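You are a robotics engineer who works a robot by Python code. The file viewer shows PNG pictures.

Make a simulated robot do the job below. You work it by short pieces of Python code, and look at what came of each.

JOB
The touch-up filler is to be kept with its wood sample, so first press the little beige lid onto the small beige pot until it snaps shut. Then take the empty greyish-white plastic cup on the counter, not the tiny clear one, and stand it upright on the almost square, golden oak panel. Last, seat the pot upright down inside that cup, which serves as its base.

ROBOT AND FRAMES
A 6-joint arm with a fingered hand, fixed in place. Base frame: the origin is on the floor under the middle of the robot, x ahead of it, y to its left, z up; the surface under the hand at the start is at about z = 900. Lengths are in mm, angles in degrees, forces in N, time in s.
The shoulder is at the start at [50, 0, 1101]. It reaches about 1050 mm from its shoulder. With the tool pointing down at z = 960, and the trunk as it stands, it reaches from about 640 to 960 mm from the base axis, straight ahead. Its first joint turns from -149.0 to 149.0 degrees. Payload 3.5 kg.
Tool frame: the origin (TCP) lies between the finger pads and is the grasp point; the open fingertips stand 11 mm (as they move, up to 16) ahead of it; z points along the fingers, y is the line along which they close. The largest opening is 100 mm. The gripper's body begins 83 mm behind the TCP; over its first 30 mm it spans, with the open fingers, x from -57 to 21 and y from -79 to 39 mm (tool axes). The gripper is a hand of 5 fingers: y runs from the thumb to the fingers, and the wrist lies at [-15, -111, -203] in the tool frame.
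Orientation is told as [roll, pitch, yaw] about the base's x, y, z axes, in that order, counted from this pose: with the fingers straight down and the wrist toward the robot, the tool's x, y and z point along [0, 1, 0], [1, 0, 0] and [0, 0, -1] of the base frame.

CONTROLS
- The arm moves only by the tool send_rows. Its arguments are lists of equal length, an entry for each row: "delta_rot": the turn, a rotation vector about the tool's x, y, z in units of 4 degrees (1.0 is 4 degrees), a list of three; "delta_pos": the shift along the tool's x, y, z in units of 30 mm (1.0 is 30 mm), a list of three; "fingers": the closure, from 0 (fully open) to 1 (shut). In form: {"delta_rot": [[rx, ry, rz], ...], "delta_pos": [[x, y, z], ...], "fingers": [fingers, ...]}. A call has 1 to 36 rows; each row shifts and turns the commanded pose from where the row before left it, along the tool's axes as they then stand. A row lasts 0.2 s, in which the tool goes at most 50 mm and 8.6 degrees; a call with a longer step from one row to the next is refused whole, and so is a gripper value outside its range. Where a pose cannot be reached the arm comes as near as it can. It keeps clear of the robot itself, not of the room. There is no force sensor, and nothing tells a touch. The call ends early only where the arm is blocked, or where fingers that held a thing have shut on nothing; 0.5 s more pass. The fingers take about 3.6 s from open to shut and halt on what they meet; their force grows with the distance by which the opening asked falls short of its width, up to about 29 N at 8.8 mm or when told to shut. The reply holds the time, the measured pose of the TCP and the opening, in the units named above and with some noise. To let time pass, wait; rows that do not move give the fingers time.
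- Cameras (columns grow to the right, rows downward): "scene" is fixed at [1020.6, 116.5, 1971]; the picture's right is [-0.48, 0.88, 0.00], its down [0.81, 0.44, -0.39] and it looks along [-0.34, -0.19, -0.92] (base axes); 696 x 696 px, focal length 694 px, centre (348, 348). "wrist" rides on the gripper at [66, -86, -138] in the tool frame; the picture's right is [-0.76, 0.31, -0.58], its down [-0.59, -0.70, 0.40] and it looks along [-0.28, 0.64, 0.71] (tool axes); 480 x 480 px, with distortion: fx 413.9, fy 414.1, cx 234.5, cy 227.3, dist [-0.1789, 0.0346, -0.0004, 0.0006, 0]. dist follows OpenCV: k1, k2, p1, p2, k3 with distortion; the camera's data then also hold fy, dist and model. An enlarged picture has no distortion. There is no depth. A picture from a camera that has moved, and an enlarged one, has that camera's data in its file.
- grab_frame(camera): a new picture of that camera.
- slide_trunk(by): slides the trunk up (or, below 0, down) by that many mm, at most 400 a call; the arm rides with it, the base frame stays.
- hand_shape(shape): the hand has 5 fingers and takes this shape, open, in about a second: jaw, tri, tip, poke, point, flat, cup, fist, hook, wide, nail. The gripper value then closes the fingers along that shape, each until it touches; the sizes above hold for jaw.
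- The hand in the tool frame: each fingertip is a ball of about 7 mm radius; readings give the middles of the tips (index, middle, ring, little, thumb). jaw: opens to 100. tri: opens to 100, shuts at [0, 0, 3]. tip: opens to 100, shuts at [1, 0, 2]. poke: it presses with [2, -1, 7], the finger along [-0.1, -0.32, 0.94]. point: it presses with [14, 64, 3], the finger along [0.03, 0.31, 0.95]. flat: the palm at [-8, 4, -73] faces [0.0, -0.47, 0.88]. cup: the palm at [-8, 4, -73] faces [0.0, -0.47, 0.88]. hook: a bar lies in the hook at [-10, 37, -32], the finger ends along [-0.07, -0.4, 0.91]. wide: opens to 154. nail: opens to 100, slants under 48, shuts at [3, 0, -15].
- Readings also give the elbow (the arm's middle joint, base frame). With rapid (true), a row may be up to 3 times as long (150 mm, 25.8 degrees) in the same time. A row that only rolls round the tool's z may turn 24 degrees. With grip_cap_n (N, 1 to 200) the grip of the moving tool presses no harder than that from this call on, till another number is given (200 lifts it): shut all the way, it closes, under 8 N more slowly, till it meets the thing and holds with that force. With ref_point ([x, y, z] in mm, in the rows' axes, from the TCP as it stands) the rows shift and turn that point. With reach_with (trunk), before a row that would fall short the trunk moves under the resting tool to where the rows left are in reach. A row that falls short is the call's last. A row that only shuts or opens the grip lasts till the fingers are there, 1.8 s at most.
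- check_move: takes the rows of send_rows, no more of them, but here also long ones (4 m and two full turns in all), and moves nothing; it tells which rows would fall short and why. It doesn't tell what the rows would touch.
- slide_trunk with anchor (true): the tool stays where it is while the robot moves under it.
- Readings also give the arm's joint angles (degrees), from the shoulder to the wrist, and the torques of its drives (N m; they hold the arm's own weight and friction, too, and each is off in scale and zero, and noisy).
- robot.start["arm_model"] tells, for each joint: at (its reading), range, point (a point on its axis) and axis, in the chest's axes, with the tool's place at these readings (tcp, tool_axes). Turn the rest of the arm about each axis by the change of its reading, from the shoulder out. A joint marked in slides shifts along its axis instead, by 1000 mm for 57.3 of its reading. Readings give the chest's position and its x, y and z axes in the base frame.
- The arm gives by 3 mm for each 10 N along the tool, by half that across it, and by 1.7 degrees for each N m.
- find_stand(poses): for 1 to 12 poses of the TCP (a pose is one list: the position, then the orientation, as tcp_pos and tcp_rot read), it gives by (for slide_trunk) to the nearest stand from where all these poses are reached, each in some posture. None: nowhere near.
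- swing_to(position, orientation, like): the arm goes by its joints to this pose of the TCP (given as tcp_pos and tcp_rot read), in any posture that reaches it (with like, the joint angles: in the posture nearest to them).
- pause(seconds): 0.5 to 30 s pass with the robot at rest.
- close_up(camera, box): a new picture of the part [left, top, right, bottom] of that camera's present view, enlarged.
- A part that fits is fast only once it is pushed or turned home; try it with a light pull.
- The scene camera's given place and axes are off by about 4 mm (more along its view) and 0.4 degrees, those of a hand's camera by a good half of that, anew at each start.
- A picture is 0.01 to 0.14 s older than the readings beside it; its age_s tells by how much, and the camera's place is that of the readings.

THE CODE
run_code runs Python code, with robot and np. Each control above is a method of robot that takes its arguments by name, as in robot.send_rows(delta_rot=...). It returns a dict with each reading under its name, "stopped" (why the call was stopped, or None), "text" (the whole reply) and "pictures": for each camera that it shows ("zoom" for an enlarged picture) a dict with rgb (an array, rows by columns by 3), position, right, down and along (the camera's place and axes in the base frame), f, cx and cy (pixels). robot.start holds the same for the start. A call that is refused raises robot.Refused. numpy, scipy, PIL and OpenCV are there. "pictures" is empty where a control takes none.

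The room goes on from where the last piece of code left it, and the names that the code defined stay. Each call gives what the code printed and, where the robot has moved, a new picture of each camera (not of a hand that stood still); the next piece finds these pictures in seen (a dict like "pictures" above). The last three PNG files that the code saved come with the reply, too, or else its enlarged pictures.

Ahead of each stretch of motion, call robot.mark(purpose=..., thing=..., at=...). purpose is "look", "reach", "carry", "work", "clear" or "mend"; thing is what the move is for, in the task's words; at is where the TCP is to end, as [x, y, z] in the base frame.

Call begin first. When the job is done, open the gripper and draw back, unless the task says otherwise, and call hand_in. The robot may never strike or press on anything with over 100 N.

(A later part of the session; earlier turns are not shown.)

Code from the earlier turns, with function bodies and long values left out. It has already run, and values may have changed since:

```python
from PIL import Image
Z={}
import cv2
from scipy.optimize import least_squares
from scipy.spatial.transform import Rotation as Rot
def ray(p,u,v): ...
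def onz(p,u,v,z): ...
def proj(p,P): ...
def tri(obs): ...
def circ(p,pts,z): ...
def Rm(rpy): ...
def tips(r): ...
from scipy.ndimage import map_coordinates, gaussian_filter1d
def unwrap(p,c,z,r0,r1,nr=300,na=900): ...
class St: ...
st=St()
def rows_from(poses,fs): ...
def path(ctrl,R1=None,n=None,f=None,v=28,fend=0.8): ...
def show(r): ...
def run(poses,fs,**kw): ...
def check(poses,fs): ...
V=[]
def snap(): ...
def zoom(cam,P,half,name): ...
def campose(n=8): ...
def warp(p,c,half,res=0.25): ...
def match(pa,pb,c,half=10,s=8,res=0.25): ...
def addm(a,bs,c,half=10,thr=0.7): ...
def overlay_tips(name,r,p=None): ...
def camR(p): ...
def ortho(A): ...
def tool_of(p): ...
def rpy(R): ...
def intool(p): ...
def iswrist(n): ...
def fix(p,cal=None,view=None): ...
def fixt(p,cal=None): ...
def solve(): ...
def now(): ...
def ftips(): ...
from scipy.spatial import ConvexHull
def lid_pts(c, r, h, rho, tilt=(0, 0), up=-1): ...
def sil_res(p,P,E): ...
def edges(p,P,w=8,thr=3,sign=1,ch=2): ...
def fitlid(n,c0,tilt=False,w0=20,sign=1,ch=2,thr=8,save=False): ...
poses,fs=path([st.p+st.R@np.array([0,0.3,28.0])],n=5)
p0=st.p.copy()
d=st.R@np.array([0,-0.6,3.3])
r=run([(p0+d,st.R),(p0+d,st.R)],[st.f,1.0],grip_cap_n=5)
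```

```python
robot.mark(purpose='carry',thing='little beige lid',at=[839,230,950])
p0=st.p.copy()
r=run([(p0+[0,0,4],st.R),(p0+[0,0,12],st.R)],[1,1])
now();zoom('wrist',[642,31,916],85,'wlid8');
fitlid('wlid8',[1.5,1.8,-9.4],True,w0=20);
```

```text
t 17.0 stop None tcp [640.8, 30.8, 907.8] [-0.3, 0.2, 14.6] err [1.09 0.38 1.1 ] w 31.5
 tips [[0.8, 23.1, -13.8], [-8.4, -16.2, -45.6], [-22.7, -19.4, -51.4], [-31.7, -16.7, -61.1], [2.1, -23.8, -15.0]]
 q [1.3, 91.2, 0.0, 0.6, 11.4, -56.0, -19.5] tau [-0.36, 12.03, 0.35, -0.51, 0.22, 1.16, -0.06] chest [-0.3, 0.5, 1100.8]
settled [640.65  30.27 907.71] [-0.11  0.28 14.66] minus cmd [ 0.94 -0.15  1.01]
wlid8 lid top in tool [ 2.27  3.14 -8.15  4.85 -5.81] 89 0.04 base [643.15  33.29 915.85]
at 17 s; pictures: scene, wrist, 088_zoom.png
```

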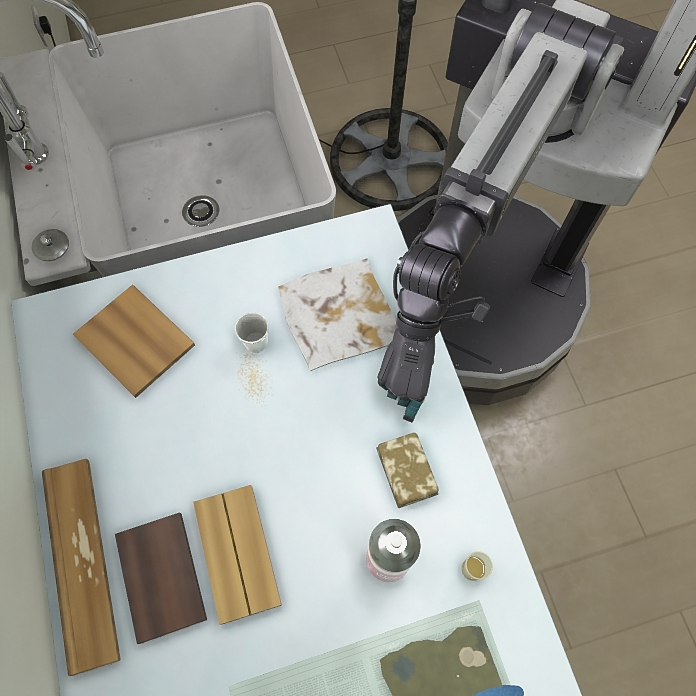

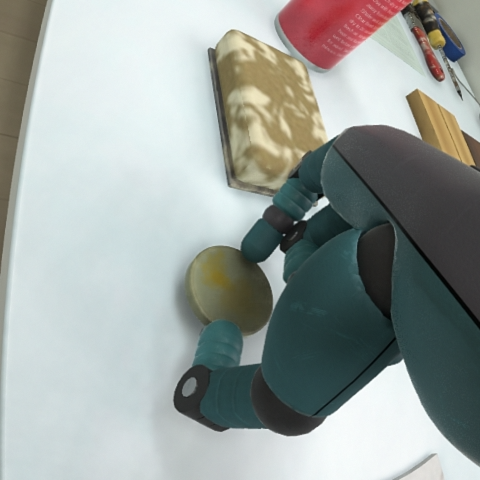

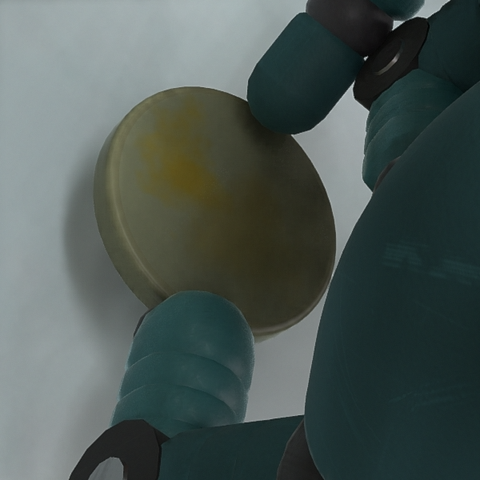

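```python
now();zoom('wrist',[642,31,916],85,'wlid9');
L=fitlid('wlid9',[2.3,3.1,-8.2],True,w0=20)
PR=[(375,176),(545,345),(395,506),(226,335),(500,228),(272,218),(500,462),(275,455)]
PB=[(177,380),(187,325),(210,287),(190,440),(240,500),(320,524),(370,515)]
for z in (945,950,955,960):print('pot rim',z,circ(fix(Z['pot']),PR,z))
print('pot base',circ(fix(Z['pot']),PB,899.7))
print('pot base wrist',circ(fix(Z['wpot1']),[(108,30),(130,67),(170,103),(215,130),(262,141),(290,132)],899.7))
print('can',circ(fix(Z['low']),[(111,285),(120,318),(150,344),(180,351),(215,341),(238,318)],900))
def level(L,yaw):return Rm([0,0,yaw])@Rot.from_rotvec([L[3],L[4],0],degrees=True).as_matrix().T
R1=level(L,25);print(rpy(R1))
tgt=np.array([839.8,230,985.])-R1@L[:3]
poses,fs=path([st.p+[0,0,90],[730,190,1000],tgt],R1,v=26)
print(len(poses));check(poses,fs)
box=np.array([[x,y,z] for x in (-58,24) for y in (-68,55) for z in (-127,-20)])
for q,Q in poses:
    B=q+box@Q.T;print(q,round(np.linalg.norm(B[:,:2]-[884.5,114],axis=1).min()-34))
```

```text
settled [640.65  30.27 907.71] [-0.11  0.28 14.66] minus cmd [ 0.94 -0.15  1.01]
wlid9 lid top in tool [ 2.28  3.12 -8.18  4.85 -5.76] 92 0.03 base [643.13  33.29 915.87]
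pot rim 945 (array([839.02, 232.03]), np.float64(19.50844753993094), np.float64(0.24217441783006471))
pot rim 950 (array([839.9 , 231.47]), np.float64(19.4134538213172), np.float64(0.24099518260609679))
pot rim 955 (array([840.78, 230.9 ]), np.float64(19.318460102686267), np.float64(0.23981594738224374))
pot rim 960 (array([841.66, 230.34]), np.float64(19.22346638405927), np.float64(0.23863671215828428))
pot base (array([840.88, 230.86]), np.float64(16.919462294766397), np.float64(0.08335711358521403))
pot base wrist (array([840.89, 230.13]), np.float64(17.066561189480254), np.float64(0.12146976567283972))
can (array([885.49, 114.7 ]), np.float64(33.696985785005204), np.float64(0.2967462949801804))
[ 5.78 -4.84 24.76]
19
every row is in reach
fingertips at the last pose, as now bent (base frame): [[860.0, 238.0, 993.0], [828.0, 209.0, 1020.0], [831.0, 193.0, 1025.0], [836.0, 185.0, 1033.0], [817.0, 218.0, 990.0]]
[639.74  30.47 909.29] 169
[640.1   31.11 916.66] 169
[641.64  33.73 927.88] 167
[645.45  40.06 941.27] 162
[652.26  50.92 954.46] 154
[661.97  65.66 965.75] 142
[674.09  83.04 974.58] 123
[688.11 101.9  981.03] 102
[703.63 121.32 985.36] 80
[720.26 140.51 987.85] 59
[737.64 158.78 988.8 ] 42
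[755.35 175.54 988.48] 28
[772.91 190.28 987.17] 19
[789.76 202.63 985.17] 17
[805.25 212.36 982.8 ] 20
[818.61 219.48 980.41] 27
[829.06 224.19 978.34] 33
[835.83 226.83 976.92] 37
[838.23 227.68 976.4 ] 38
at 17 s; pictures: scene, wrist, 092_zoom.png
```

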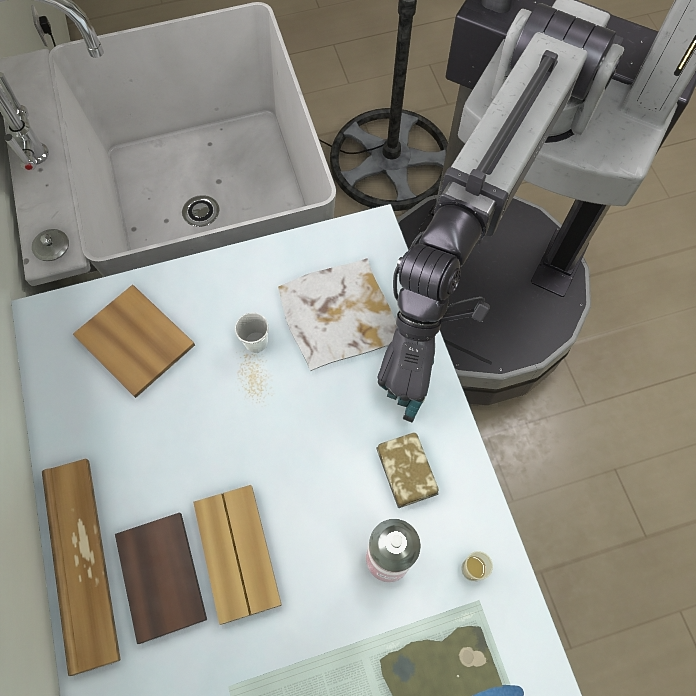

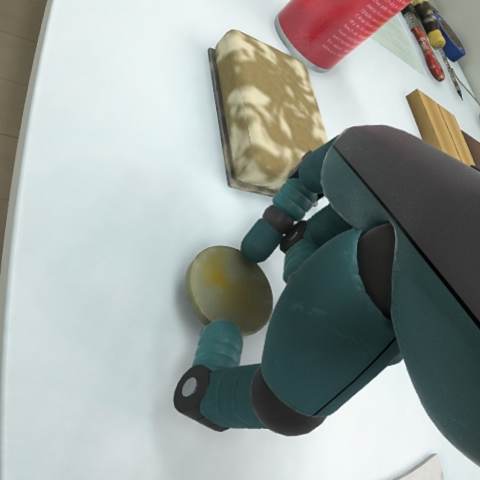

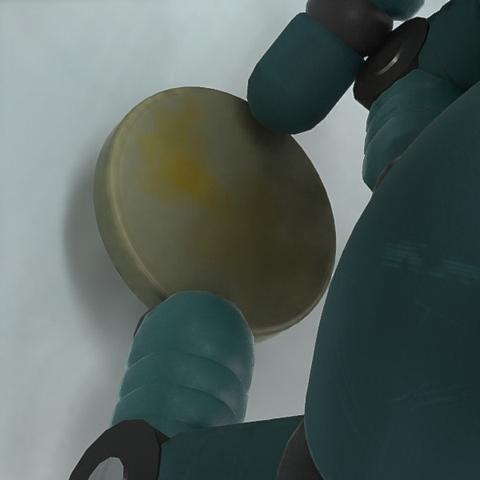

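```python
robot.mark(purpose='carry',thing='little beige lid',at=[839,228,950])
tgt=np.array([840.5,230.7,998.])-R1@L[:3]
poses,fs=path([st.p+[0,0,90],[715,205,1012],tgt],R1,v=28)
r=run(poses,fs)
now();zoom('wrist',[841,231,996],70,'wlid10');zoom('wrist',[841,231,940],80,'wpot10');zoom('scene',[841,231,970],40,'spot10')
L=fitlid('wlid10',L[:3],True,w0=20,save=False)
```

```text
t 21.2 stop None tcp [841.0, 229.1, 990.5] [5.5, -4.8, 24.9] err [2.07 0.72 1.1 ] w 32.5
 tips [[3.3, 23.2, -13.5], [-8.3, -15.4, -42.8], [-22.7, -19.0, -50.2], [-32.9, -16.7, -58.4], [2.1, -23.8, -15.0]]
 q [-11.7, 96.5, 0.0, 13.1, 15.8, -57.1, -15.4] tau [-0.42, 18.24, 0.41, 1.68, 0.24, 1.22, -0.03] chest [-0.4, -0.4, 1100.3]
settled [839.76 228.38 989.89] [ 5.52 -4.75 24.86] minus cmd [ 0.83 -0.    0.49]
wlid10 lid top in tool [ 2.25  2.93 -8.1   3.39 -7.07] 75 0.03 base [841.17 230.64 998.38]
at 21 s; pictures: scene, wrist, 098_zoom.png, 099_zoom.png, 100_zoom.png
```

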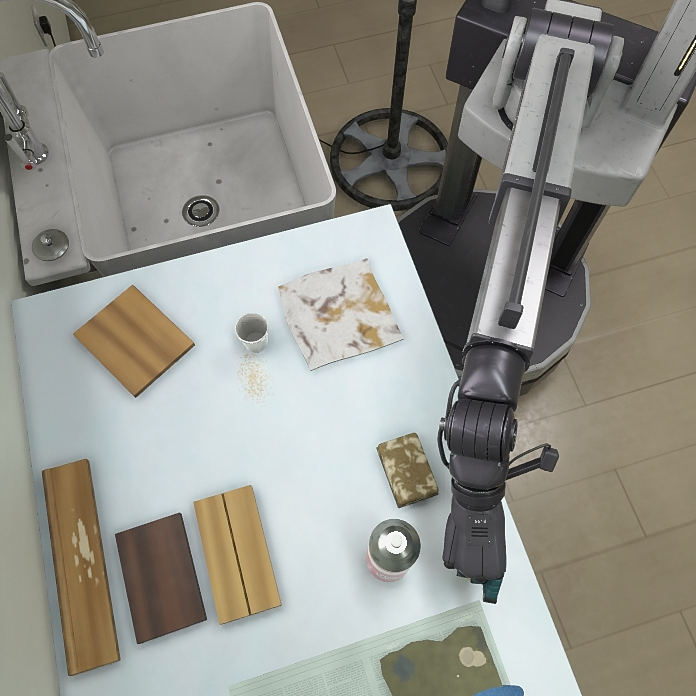

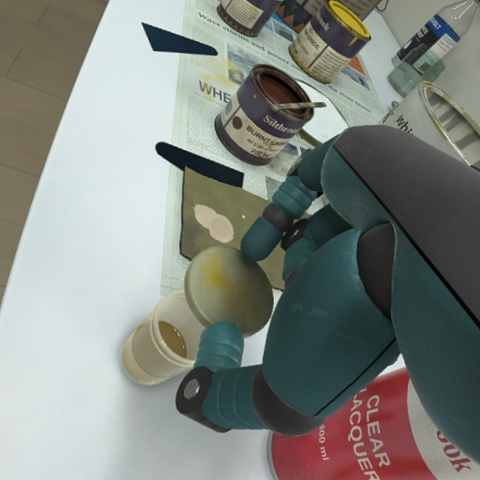

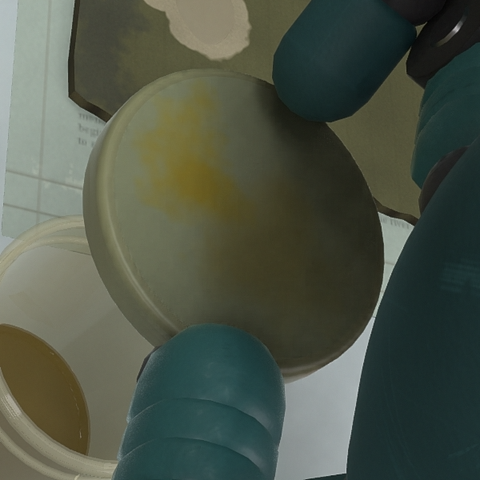

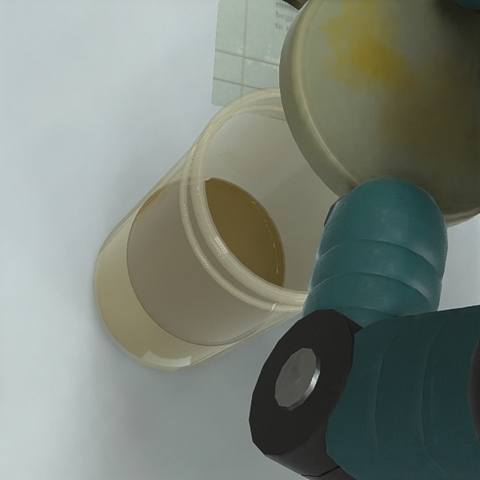

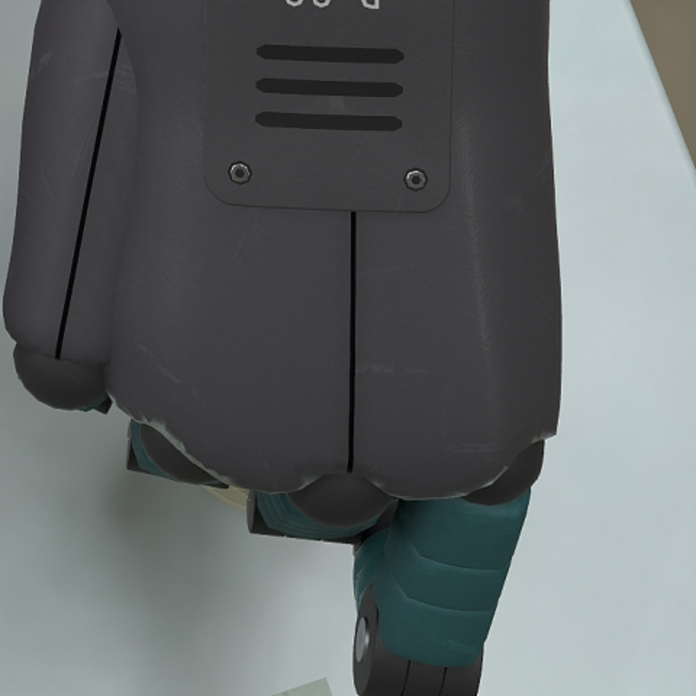

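```python
zoom('wrist',[838,233,945],50,'wpot10b')
def big(n,s=2,g=1.0):return np.clip(cv2.resize(Z[n]['rgb'],None,fx=s,fy=s,interpolation=cv2.INTER_CUBIC)*g,0,255).astype('uint8')
def ring(c,r,z,n=120):
    a=np.linspace(0,2*np.pi,n,endpoint=False);return np.c_[c[0]+r*np.cos(a),c[1]+r*np.sin(a),np.full(n,z)]
def dots(im,p,P,s=2,col=(255,0,0)):
    for u,v in proj(p,P):cv2.circle(im,(int(u*s),int(v*s)),1,col,-1)
im=big('wpot10b');im=np.clip((im.astype(float)-70)*2,0,255).astype('uint8');p=fix(Z['wpot10b'])
dots(im,p,ring([840.85,230.7],19.3,955.5,60));dots(im,p,ring([840.85,230.7],16.95,899.7,60),col=(0,0,255))
Image.fromarray(im).save('a.png')
im=big('pot')[300:1100,320:1120];im=np.clip((im.astype(float)-90)*2.2,0,255).astype('uint8');Image.fromarray(im).save('b.png')
L=fitlid('wlid10',L[:3],True,w0=20,save=True)
```

```text
wlid10 lid top in tool [ 2.26  2.91 -8.12  3.38 -7.02] 75 0.05 base [841.15 230.64 998.4 ]
at 21 s; pictures: a.png, b.png, fit_wlid10.png
```

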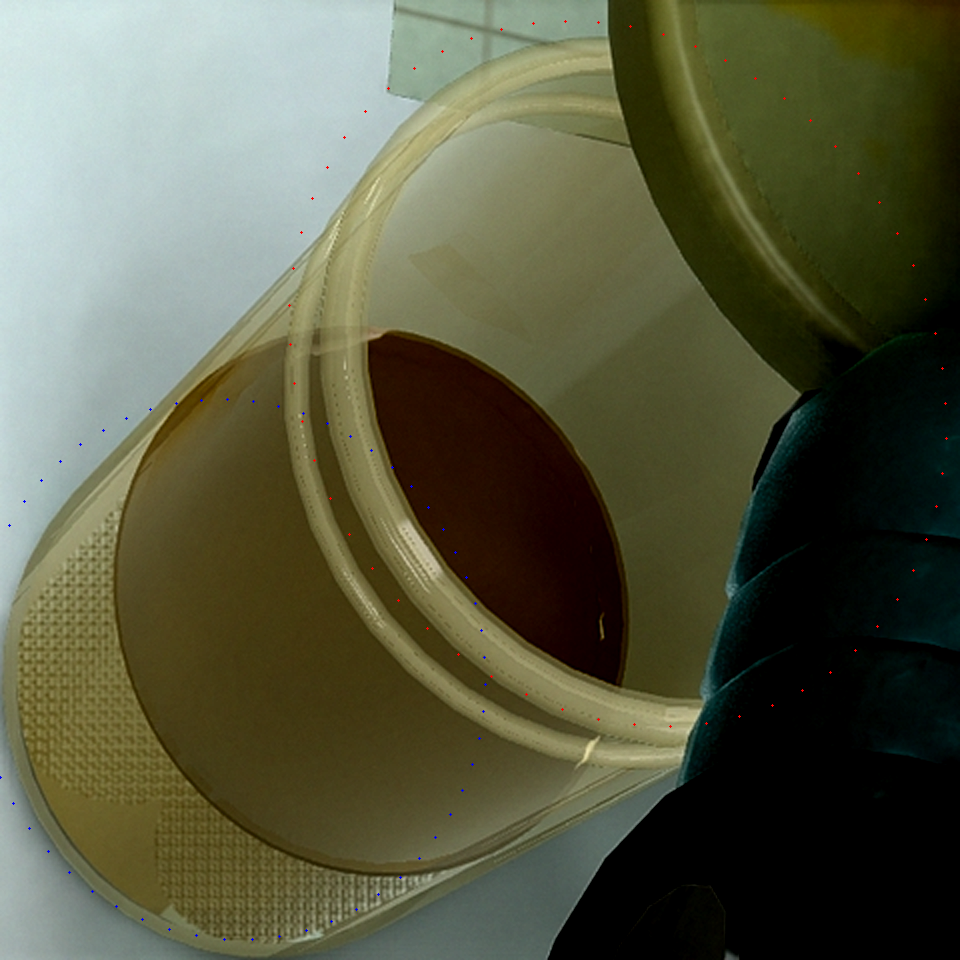

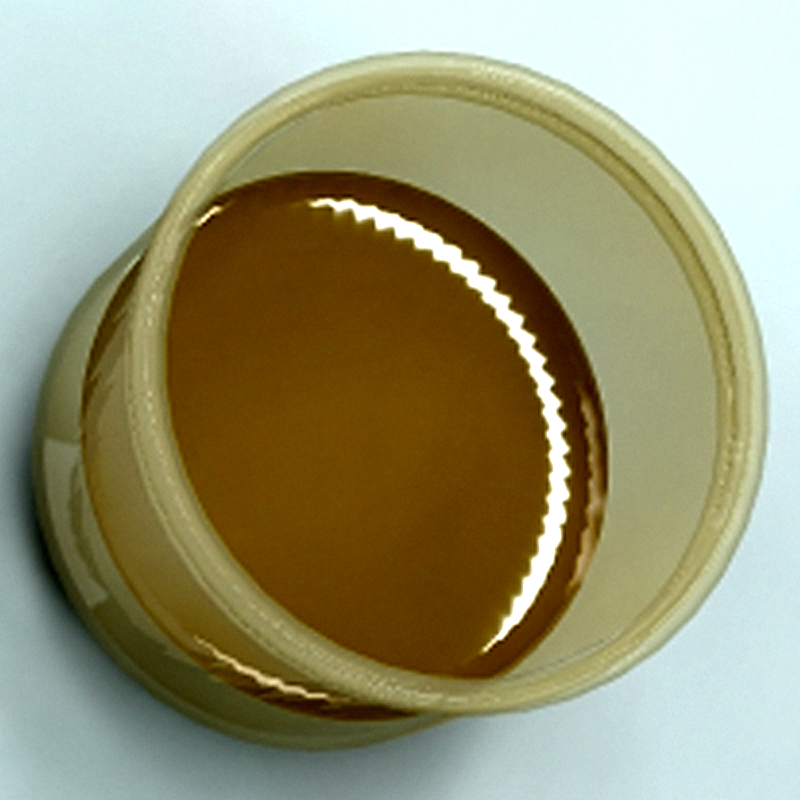

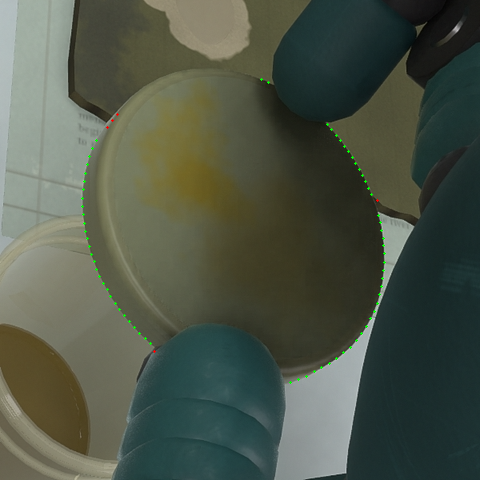

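```python
def torus_res(p,c,Rb,t,outer,inner):
    P=ring(c[:2],Rb,c[2],360);uv=proj(p,P);eq=ConvexHull(uv).equations;out=[]
    for pts,s in ((outer,1),(inner,-1)):
        for q in pts:
            d=(eq[:,:2]@q+eq[:,2]).max();k=np.linalg.norm(uv-q,axis=1).argmin()
            o,dr=ray(p,*q);dist=np.linalg.norm(np.cross(P-o,dr),axis=1).min()
            out.append(np.sign(d)*dist-s*t)
    return np.array(out)
so=(np.array([(425,51),(768,400),(465,715),(680,160),(680,620),(230,128),(132,370),(200,577),(330,685)])+[320,300])/2
si=(np.array([(166,350),(225,555),(400,672),(180,255)])+[320,300])/2
wo=np.array([(600,37),(500,55),(430,98),(375,162),(337,235),(322,340),(330,440),(365,535),(420,615),(500,688),(600,735),(680,745)])/2
wi=np.array([(605,72),(520,87),(368,340),(380,440),(420,535),(480,610),(550,660),(620,688),(700,701),(385,225)])/2
ps=fix(Z['pot']);pw=fix(Z['wpot10b'])
s=least_squares(lambda x:torus_res(ps,np.r_[x[:2],955],x[2],x[3],so,si),[840.8,230.9,18.2,1.1]);print(s.x,s.fun)
Rb,tb=s.x[2:]
for R_ in (Rb-0.15,Rb,Rb+0.15):
    s=least_squares(lambda x:torus_res(pw,x[:3],R_,x[3],wo,wi),[840.8,230.9,955,1.1]);print(R_,s.x,s.fun.std())
wb=np.array([(2,690),(8,620),(20,790),(70,870),(150,930),(260,957),(330,948)])/2
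for z in (898,900,902,904):print(z,circ(pw,wb,z))
# table-level checks: newspaper corner, cloth corner
print(tri([(fix(Z['cloth']),414,27),(pw,388/2,94/2)]))
print(tri([(fix(Z['cloth']),422,213),(fix(Z['wlid10']),76,91)]))
```

```text
[840.95 230.81  18.34   0.99] [-0.04 -0.07 -0.01  0.42 -0.4  -0.15 -0.14  0.19  0.2  -0.22  0.15  0.02
  0.05]
18.191763493455248 [840.71 228.9  957.13   1.09] 0.11402587893717124
18.341763493455247 [841.64 228.87 955.74   1.1 ] 0.1149660787286497
18.491763493455245 [842.57 228.83 954.34   1.11] 0.1159062775010046
898 (array([841.78, 228.74]), np.float64(16.694186007348822), np.float64(0.06555805216052003))
900 (array([840.79, 228.78]), np.float64(16.548195116837285), np.float64(0.06498474607586152))
902 (array([839.79, 228.82]), np.float64(16.402204226292238), np.float64(0.06441143999123237))
904 (array([838.8 , 228.86]), np.float64(16.25621333578999), np.float64(0.06383813390658687))
(array([875.1 , 256.13, 899.03]), [np.float64(1.0353640267912945), np.float64(1.0353640267913031)])
(array([907.88, 271.76, 902.75]), [np.float64(0.9999073207894682), np.float64(0.9999073207896194)])
at 21 s; pictures: none, as the robot has not moved
```

```python
def edges2(p,P,w=3,thr=1.5):
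    uv=proj(p,P);H=ConvexHull(uv);pts=uv[H.vertices];c=pts.mean(0);eq=H.equations;E=[]
    for t in np.linspace(0,2*np.pi,180,endpoint=False):
        d=np.array([np.cos(t),np.sin(t)]);den=eq[:,:2]@d;s=np.where(den>1e-9,-(eq[:,:2]@c+eq[:,2])/np.maximum(den,1e-9),1e9);k=s.argmin();q=c+d*s[k];n=eq[k,:2]
        ss=np.arange(-w-3,w+3.01,0.25);Lp=q+ss[:,None]*n;tn=np.array([-n[1],n[0]])
        col=np.mean([[map_coordinates(p['rgb'][...,ch].astype(float),[Lp[:,1]-0.5+o*tn[1],Lp[:,0]-0.5+o*tn[0]],order=1,mode='nearest') for ch in range(3)] for o in (-1.5,0,1.5)],0)
        if (col[0]<0.75*col[2]).any():continue   # teal finger
        g=np.linalg.norm(gaussian_filter1d(col,3.5,order=1,axis=1)*4,axis=0);g[:12]=0;g[-12:]=0
        if g.max()>thr and 13<g.argmax()<len(g)-14:E.append(Lp[g.argmax()])
    return np.array(E)
def fitlid2(n,x,save=True,fixtilt=False,w=4):
    p=fixt(Z[n]);x0=np.array(x,float);x=x0[:3] if fixtilt else x0
    mk=lambda x:lid_pts(x[:3],20.19,4.87,1.2,tilt=x0[3:] if fixtilt else x[3:])
    for it in range(3):
        E=edges2(p,mk(x),w=w if it==0 else 2.5)
        s=least_squares(lambda x:sil_res(p,mk(x),E),x,loss='cauchy' if it else 'soft_l1',f_scale=0.4);x=s.x
    if fixtilt:x=np.r_[x,x0[3:]]
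    a,b=tool_of(Z[n]);nrm=b@Rot.from_rotvec([x[3],x[4],0],degrees=True).apply([0,0,-1])
    print(n,'lid',x,len(E),np.median(abs(s.fun)).round(2),'base',a+b@x[:3],'tilt base',np.degrees(nrm[:2]))
    if save:
        im=big(n,2,1.3)
        for (u,v),e in zip(E,s.fun):cv2.circle(im,(int(2*u),int(2*v)),1,(0,255,0) if abs(e)<0.7 else (255,0,0),-1)
        Image.fromarray(im).save('fit_'+n+'.png')
    return x
fitlid2('wlid9',[2.28,3.12,-8.18,4.85,-5.76],False);fitlid2('wlid6',[1.55,-.86,-6.06,0,0],False)
L=fitlid2('wlid10',L)
```

```text
wlid9 lid [ 2.28  3.13 -8.17  4.84 -5.76] 132 0.03 base [643.14  33.29 915.87] tilt base [3.45 6.95]
wlid6 lid [ 1.53 -0.82 -6.    0.04  0.28] 141 0.01 base [640.32  30.28 904.89] tilt base [ 0.31 -0.05]
wlid10 lid [ 2.46  2.69 -8.53  3.49 -6.69] 137 0.24 base [840.85 230.69 998.81] tilt base [-1.64  0.54]
at 21 s; pictures: fit_wlid10.png
```

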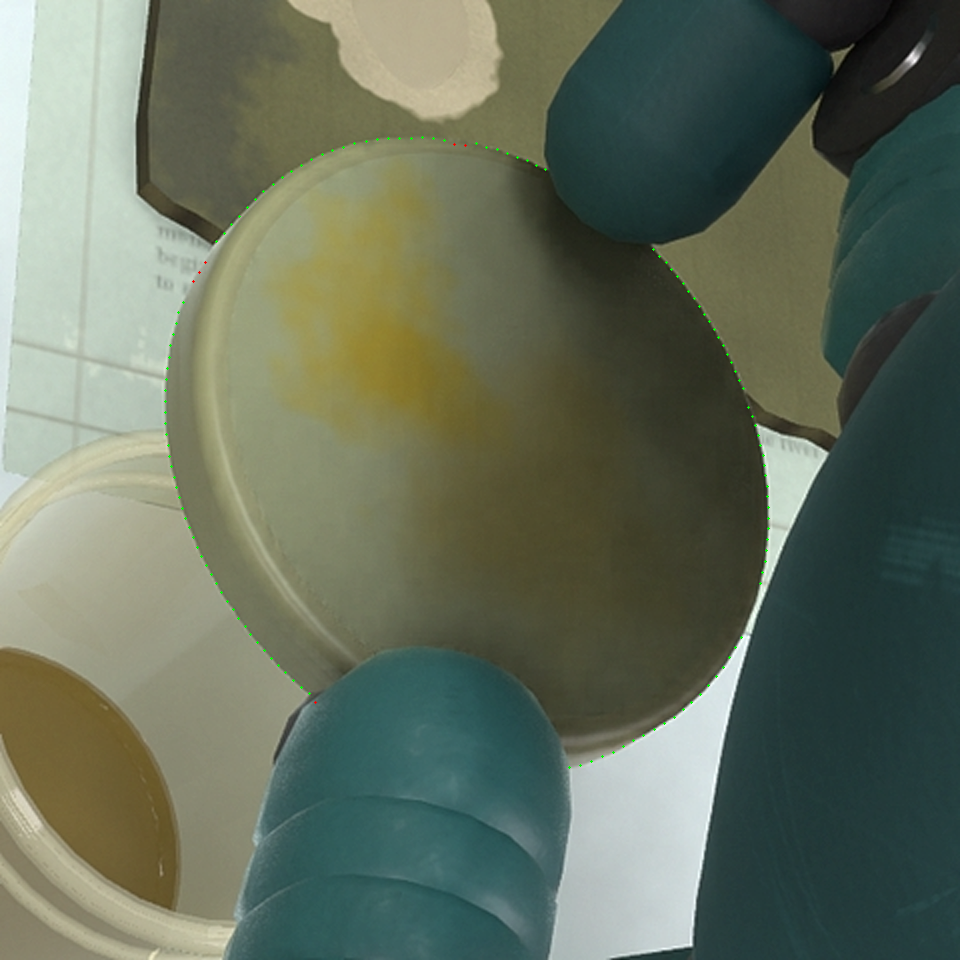

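```python
L=np.array([2.36,2.8,-8.3,3.45,-6.85])
def move_lid(L,view,target,n):
    a,b=tool_of(Z[view]);c=a+b@L[:3];nrm=b@Rot.from_rotvec([L[3],L[4],0],degrees=True).apply([0,0,-1])
    dR=Rot.from_rotvec(np.cross(nrm,[0,0,1])).as_matrix();R1=dR@st.R
    p1=st.p+st.R@L[:3]+(np.array(target)-c)-R1@L[:3]
    return path([p1],R1,n=n)
r=run(*move_lid(L,'wlid10',[841.1,228.85,966.5],5))
now();zoom('wrist',[841,230,960],75,'wlid11');zoom('wrist',[841,230,925],80,'wpot11')
L=fitlid2('wlid11',L)
```

```text
t 22.7 stop None tcp [842.1, 228.8, 958.0] [7.0, -3.5, 24.8] err [3.34 2.13 0.66] w 32.5
 tips [[3.3, 23.2, -13.5], [-8.3, -14.1, -40.8], [-22.7, -19.0, -50.2], [-32.8, -17.0, -57.1], [2.1, -23.8, -15.0]]
 q [-11.3, 94.0, 0.0, 13.3, 17.2, -56.4, -16.0] tau [-0.69, 18.46, 0.35, 0.93, 0.17, 1.13, 0.01] chest [-0.3, -0.4, 1100.3]
settled [839.94 226.09 959.51] [ 6.89 -3.45 24.77] minus cmd [ 1.18 -0.58  2.17]
wlid11 lid [ 2.41  2.52 -8.5   2.35 -6.42] 126 0.3 base [841.18 228.17 968.37] tilt base [-0.81 -0.89]
at 23 s; pictures: scene, wrist, fit_wlid11.png
```

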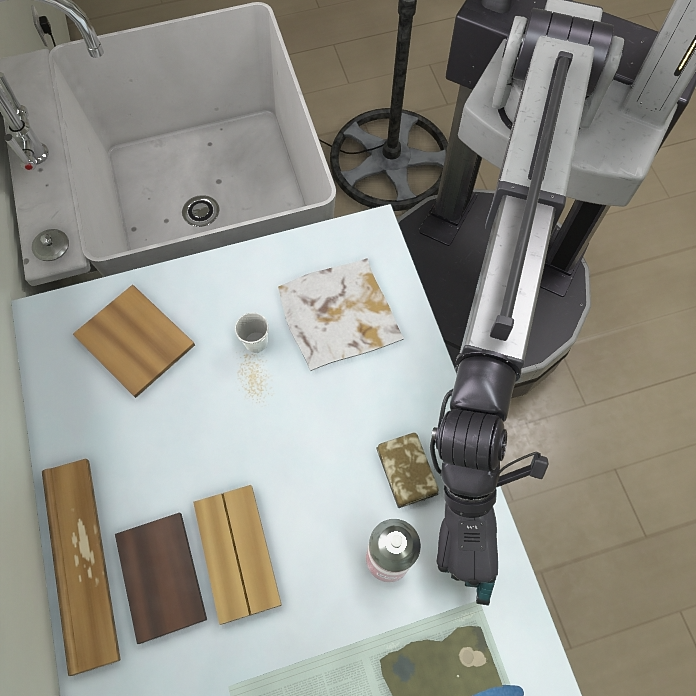

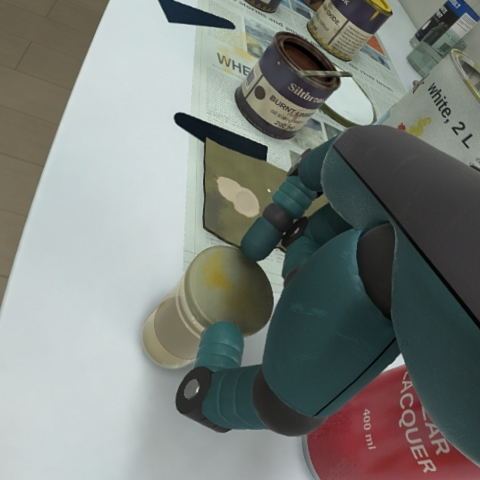

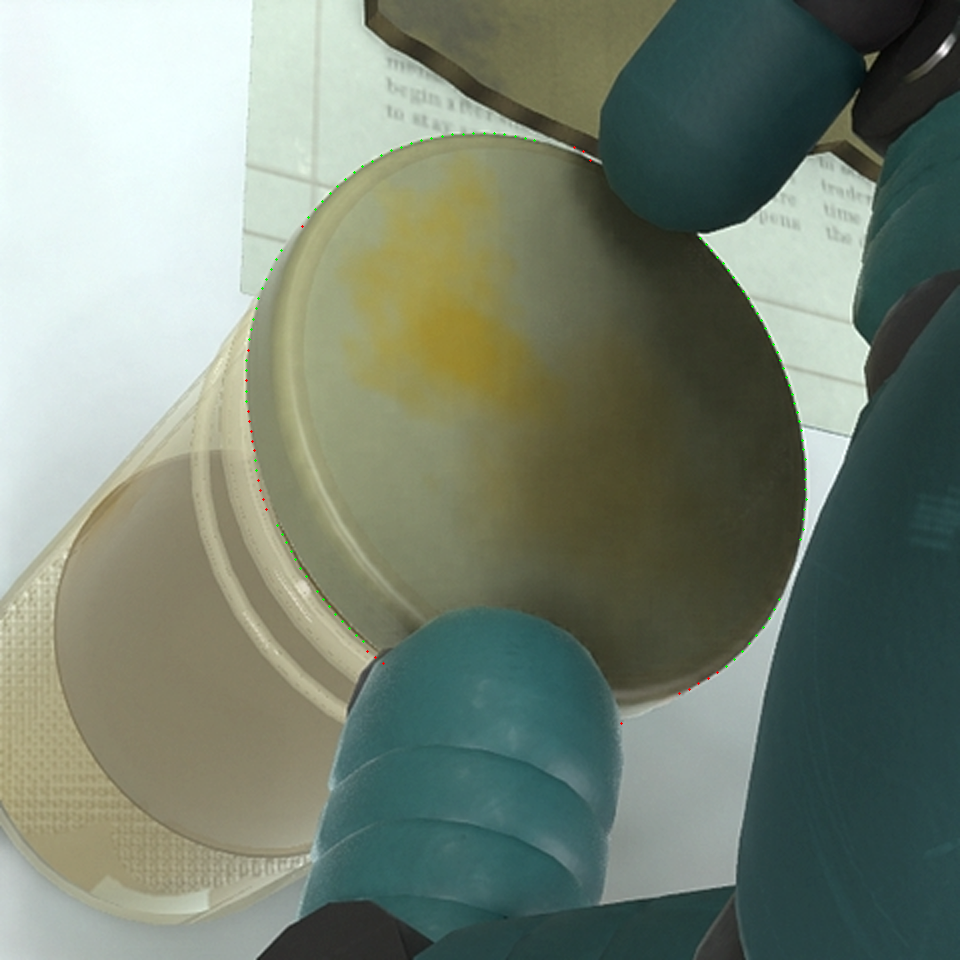

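```python
ro=np.array([(285,370),(288,450),(310,540),(360,620),(430,692),(520,745),(600,768),(670,770),(297,295),(540,93),(600,94)])/2
ri=np.array([(308,370),(312,450),(335,530),(378,603),(445,672),(525,722),(600,743),(540,118),(600,118)])/2
s=least_squares(lambda x:torus_res(pw,np.r_[841.1,228.85,x[0]],x[1],x[2],ro,ri),[953,18.3,0.7]);print('ring',s.x,s.fun.std());RING=s.x
p11=fix(Z['wlid11'])
bo=np.array([(222,400),(224,460),(240,520),(272,585),(315,640),(352,675)])/2
r1=np.array([(191,450),(195,520),(218,590),(255,648),(300,695),(335,718),(200,395)])/2
r2=np.array([(208,450),(213,520),(236,584),(268,635),(312,680)])/2
b1=np.array([(2,820),(35,868),(90,908),(160,925),(200,922)])/2
def rr(x):
    c=np.array([841.1,228.85])+x[:2]
    P=np.array([onz(p11,u,v,899.4+x[2])[:2] for u,v in b1])
    return np.r_[torus_res(p11,np.r_[c,956.5+x[2]],18.26,1.1,bo,[]),torus_res(p11,np.r_[c,RING[0]+x[2]],RING[1],RING[2],r1,r2),np.linalg.norm(P-c,axis=1)-16.59]
s=least_squares(rr,[0,0,0]);print('pot shift in this view',s.x,s.fun.std())
va=fix(V[Z['wlid10']['view']]['w']);vb=fix(V[-1]['w']);obs=[]
for c in ([918,245,902.7],[905,268,902],[935,275,902],[960,290,902],[1030,310,899.5],[1000,300,899.5]):
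    ua,ub,sc,d=match(va,vb,c,12,5,0.2);print(c,sc,d)
    if sc>0.9:obs.append((np.array(c),ub))
print('corner',onz(pw,388/2,94/2,899.2),onz(p11,241/2,292/2,899.2))
Image.fromarray(big('wpot11')).save('a.png')
```

```text
ring [949.99  18.12   0.62] 0.07305650699922636
pot shift in this view [ 0.27 -0.76  1.23] 0.16305111901909528
[918, 245, 902.7] 0.7910084 [ 0.4 -0.8  0. ]
[905, 268, 902] 0.9176511 [ 1.4 -0.4  0. ]
[935, 275, 902] 0.9928489 [ 1.8 -0.4  0. ]
[960, 290, 902] 0.9991116 [ 1.8 -0.2  0. ]
[1030, 310, 899.5] 0.99748963 [ 2.4 -0.2  0. ]
[1000, 300, 899.5] 0.9954257 [2.6 0.  0. ]
corner [874.86 255.07 899.2 ] [876.06 254.64 899.2 ]
at 23 s; pictures: a.png
```

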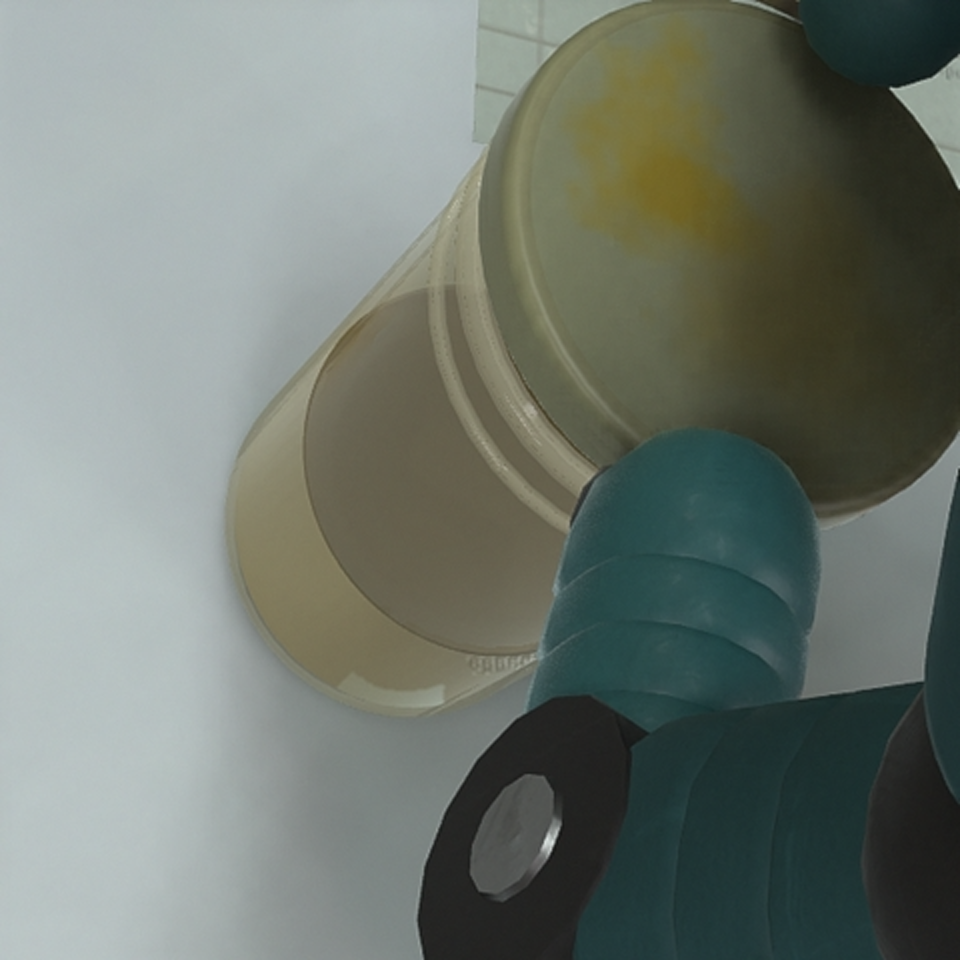

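```python
r=run(*move_lid(L,'wlid11',[841.25,228.1,968.37-7.5],4))
now();zoom('wrist',[841,230,955],75,'wlid12');zoom('wrist',[841,230,925],80,'wpot12')
L=fitlid2('wlid12',L,w=8)
Image.fromarray(big('wpot12')).save('a.png')
```

```text
t 23.9 stop None tcp [841.2, 227.0, 952.6] [6.8, -2.8, 24.7] err [2.49 0.53 2.71] w 32.8
 tips [[3.3, 23.2, -13.5], [-8.3, -14.1, -40.8], [-22.7, -19.0, -50.2], [-32.8, -17.0, -57.1], [2.1, -23.8, -15.0]]
 q [-11.3, 93.7, 0.0, 13.4, 16.8, -56.7, -15.9] tau [-0.17, 17.12, 0.34, 0.09, 0.1, 0.99, -0.04] chest [-0.5, -0.4, 1100.3]
settled [839.97 225.62 952.49] [ 6.75 -2.63 24.83] minus cmd [ 1.26 -0.84  2.6 ]
wlid12 lid [ 2.76  2.2  -8.78  1.96 -6.57] 124 0.32 base [840.87 227.92 961.62] tilt base [-0.54 -0.45]
at 24 s; pictures: scene, wrist, fit_wlid12.png, a.png
```

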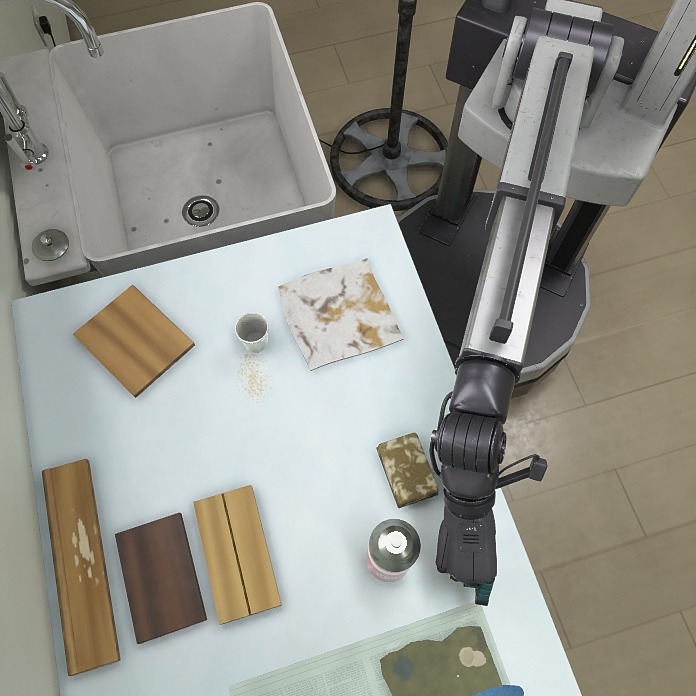

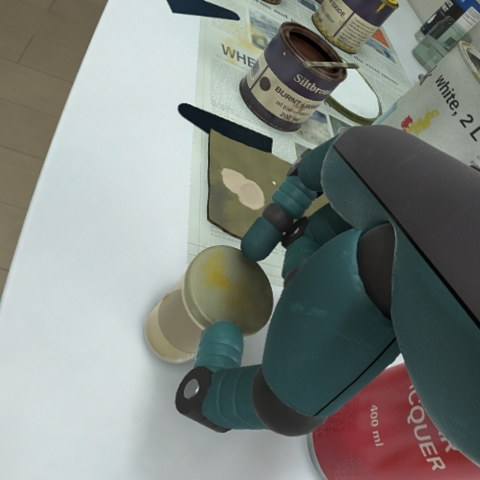

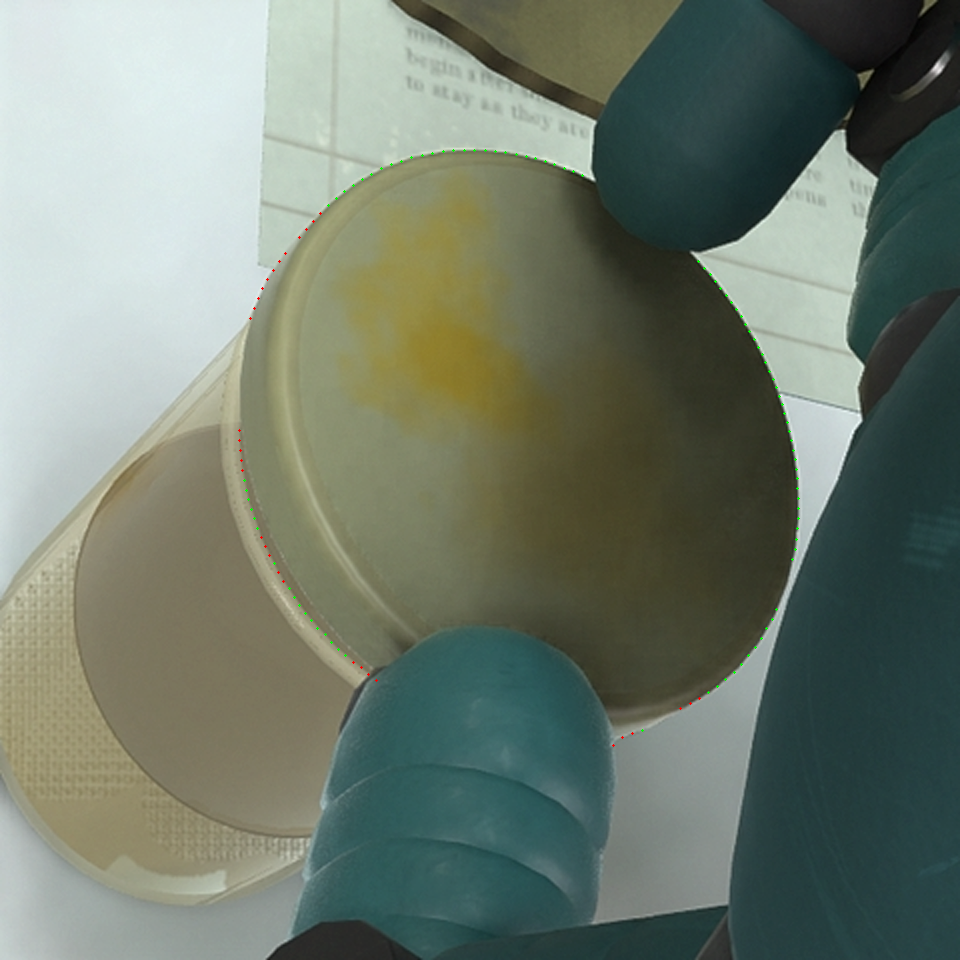

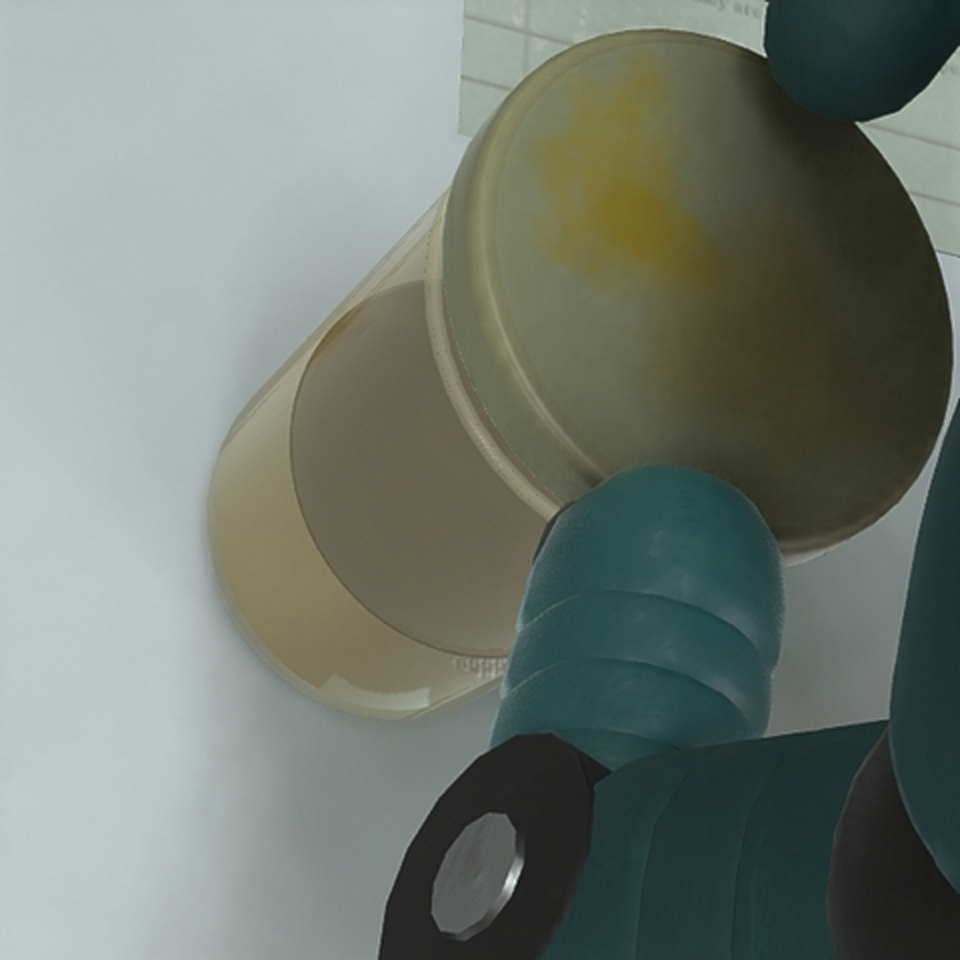

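```python
robot.mark(purpose='work',thing='little beige lid',at=(st.p+[0,0,-3]).tolist())
PSET=st.p.copy()
r=run([(PSET+[0,0,-k],st.R) for k in (1,2,3)],[1,1,1],grip_cap_n=10)
now();zoom('wrist',[841,230,955],75,'wlid13');zoom('wrist',[841,230,925],80,'wpot13')
L=fitlid2('wlid13',L,w=10)
Image.fromarray(big('wpot13')).save('a.png')
```

```text
t 24.8 stop None tcp [841.4, 226.4, 951.0] [6.8, -2.9, 24.8] err [ 2.69 -0.07  4.11] w 33.1
 tips [[1.1, 23.0, -15.6], [-7.8, -14.5, -48.4], [-23.6, -19.6, -54.0], [-32.1, -17.4, -60.9], [3.0, -24.1, -14.5]]
 q [-11.3, 93.5, 0.0, 13.4, 16.9, -56.4, -16.0] tau [-0.29, 12.03, 0.32, -0.56, -0.34, 0.22, -0.09] chest [-1.4, 1.2, 1099.7]
settled [840.35 226.49 951.25] [ 6.71 -2.83 24.86] minus cmd [1.64 0.03 4.36]
wlid13 lid [ 2.93  2.56 -9.07  2.43 -6.78] 119 0.46 base [841.47 229.05 960.71] tilt base [-0.4 -0.1]
at 25 s; pictures: scene, wrist, fit_wlid13.png, a.png
```

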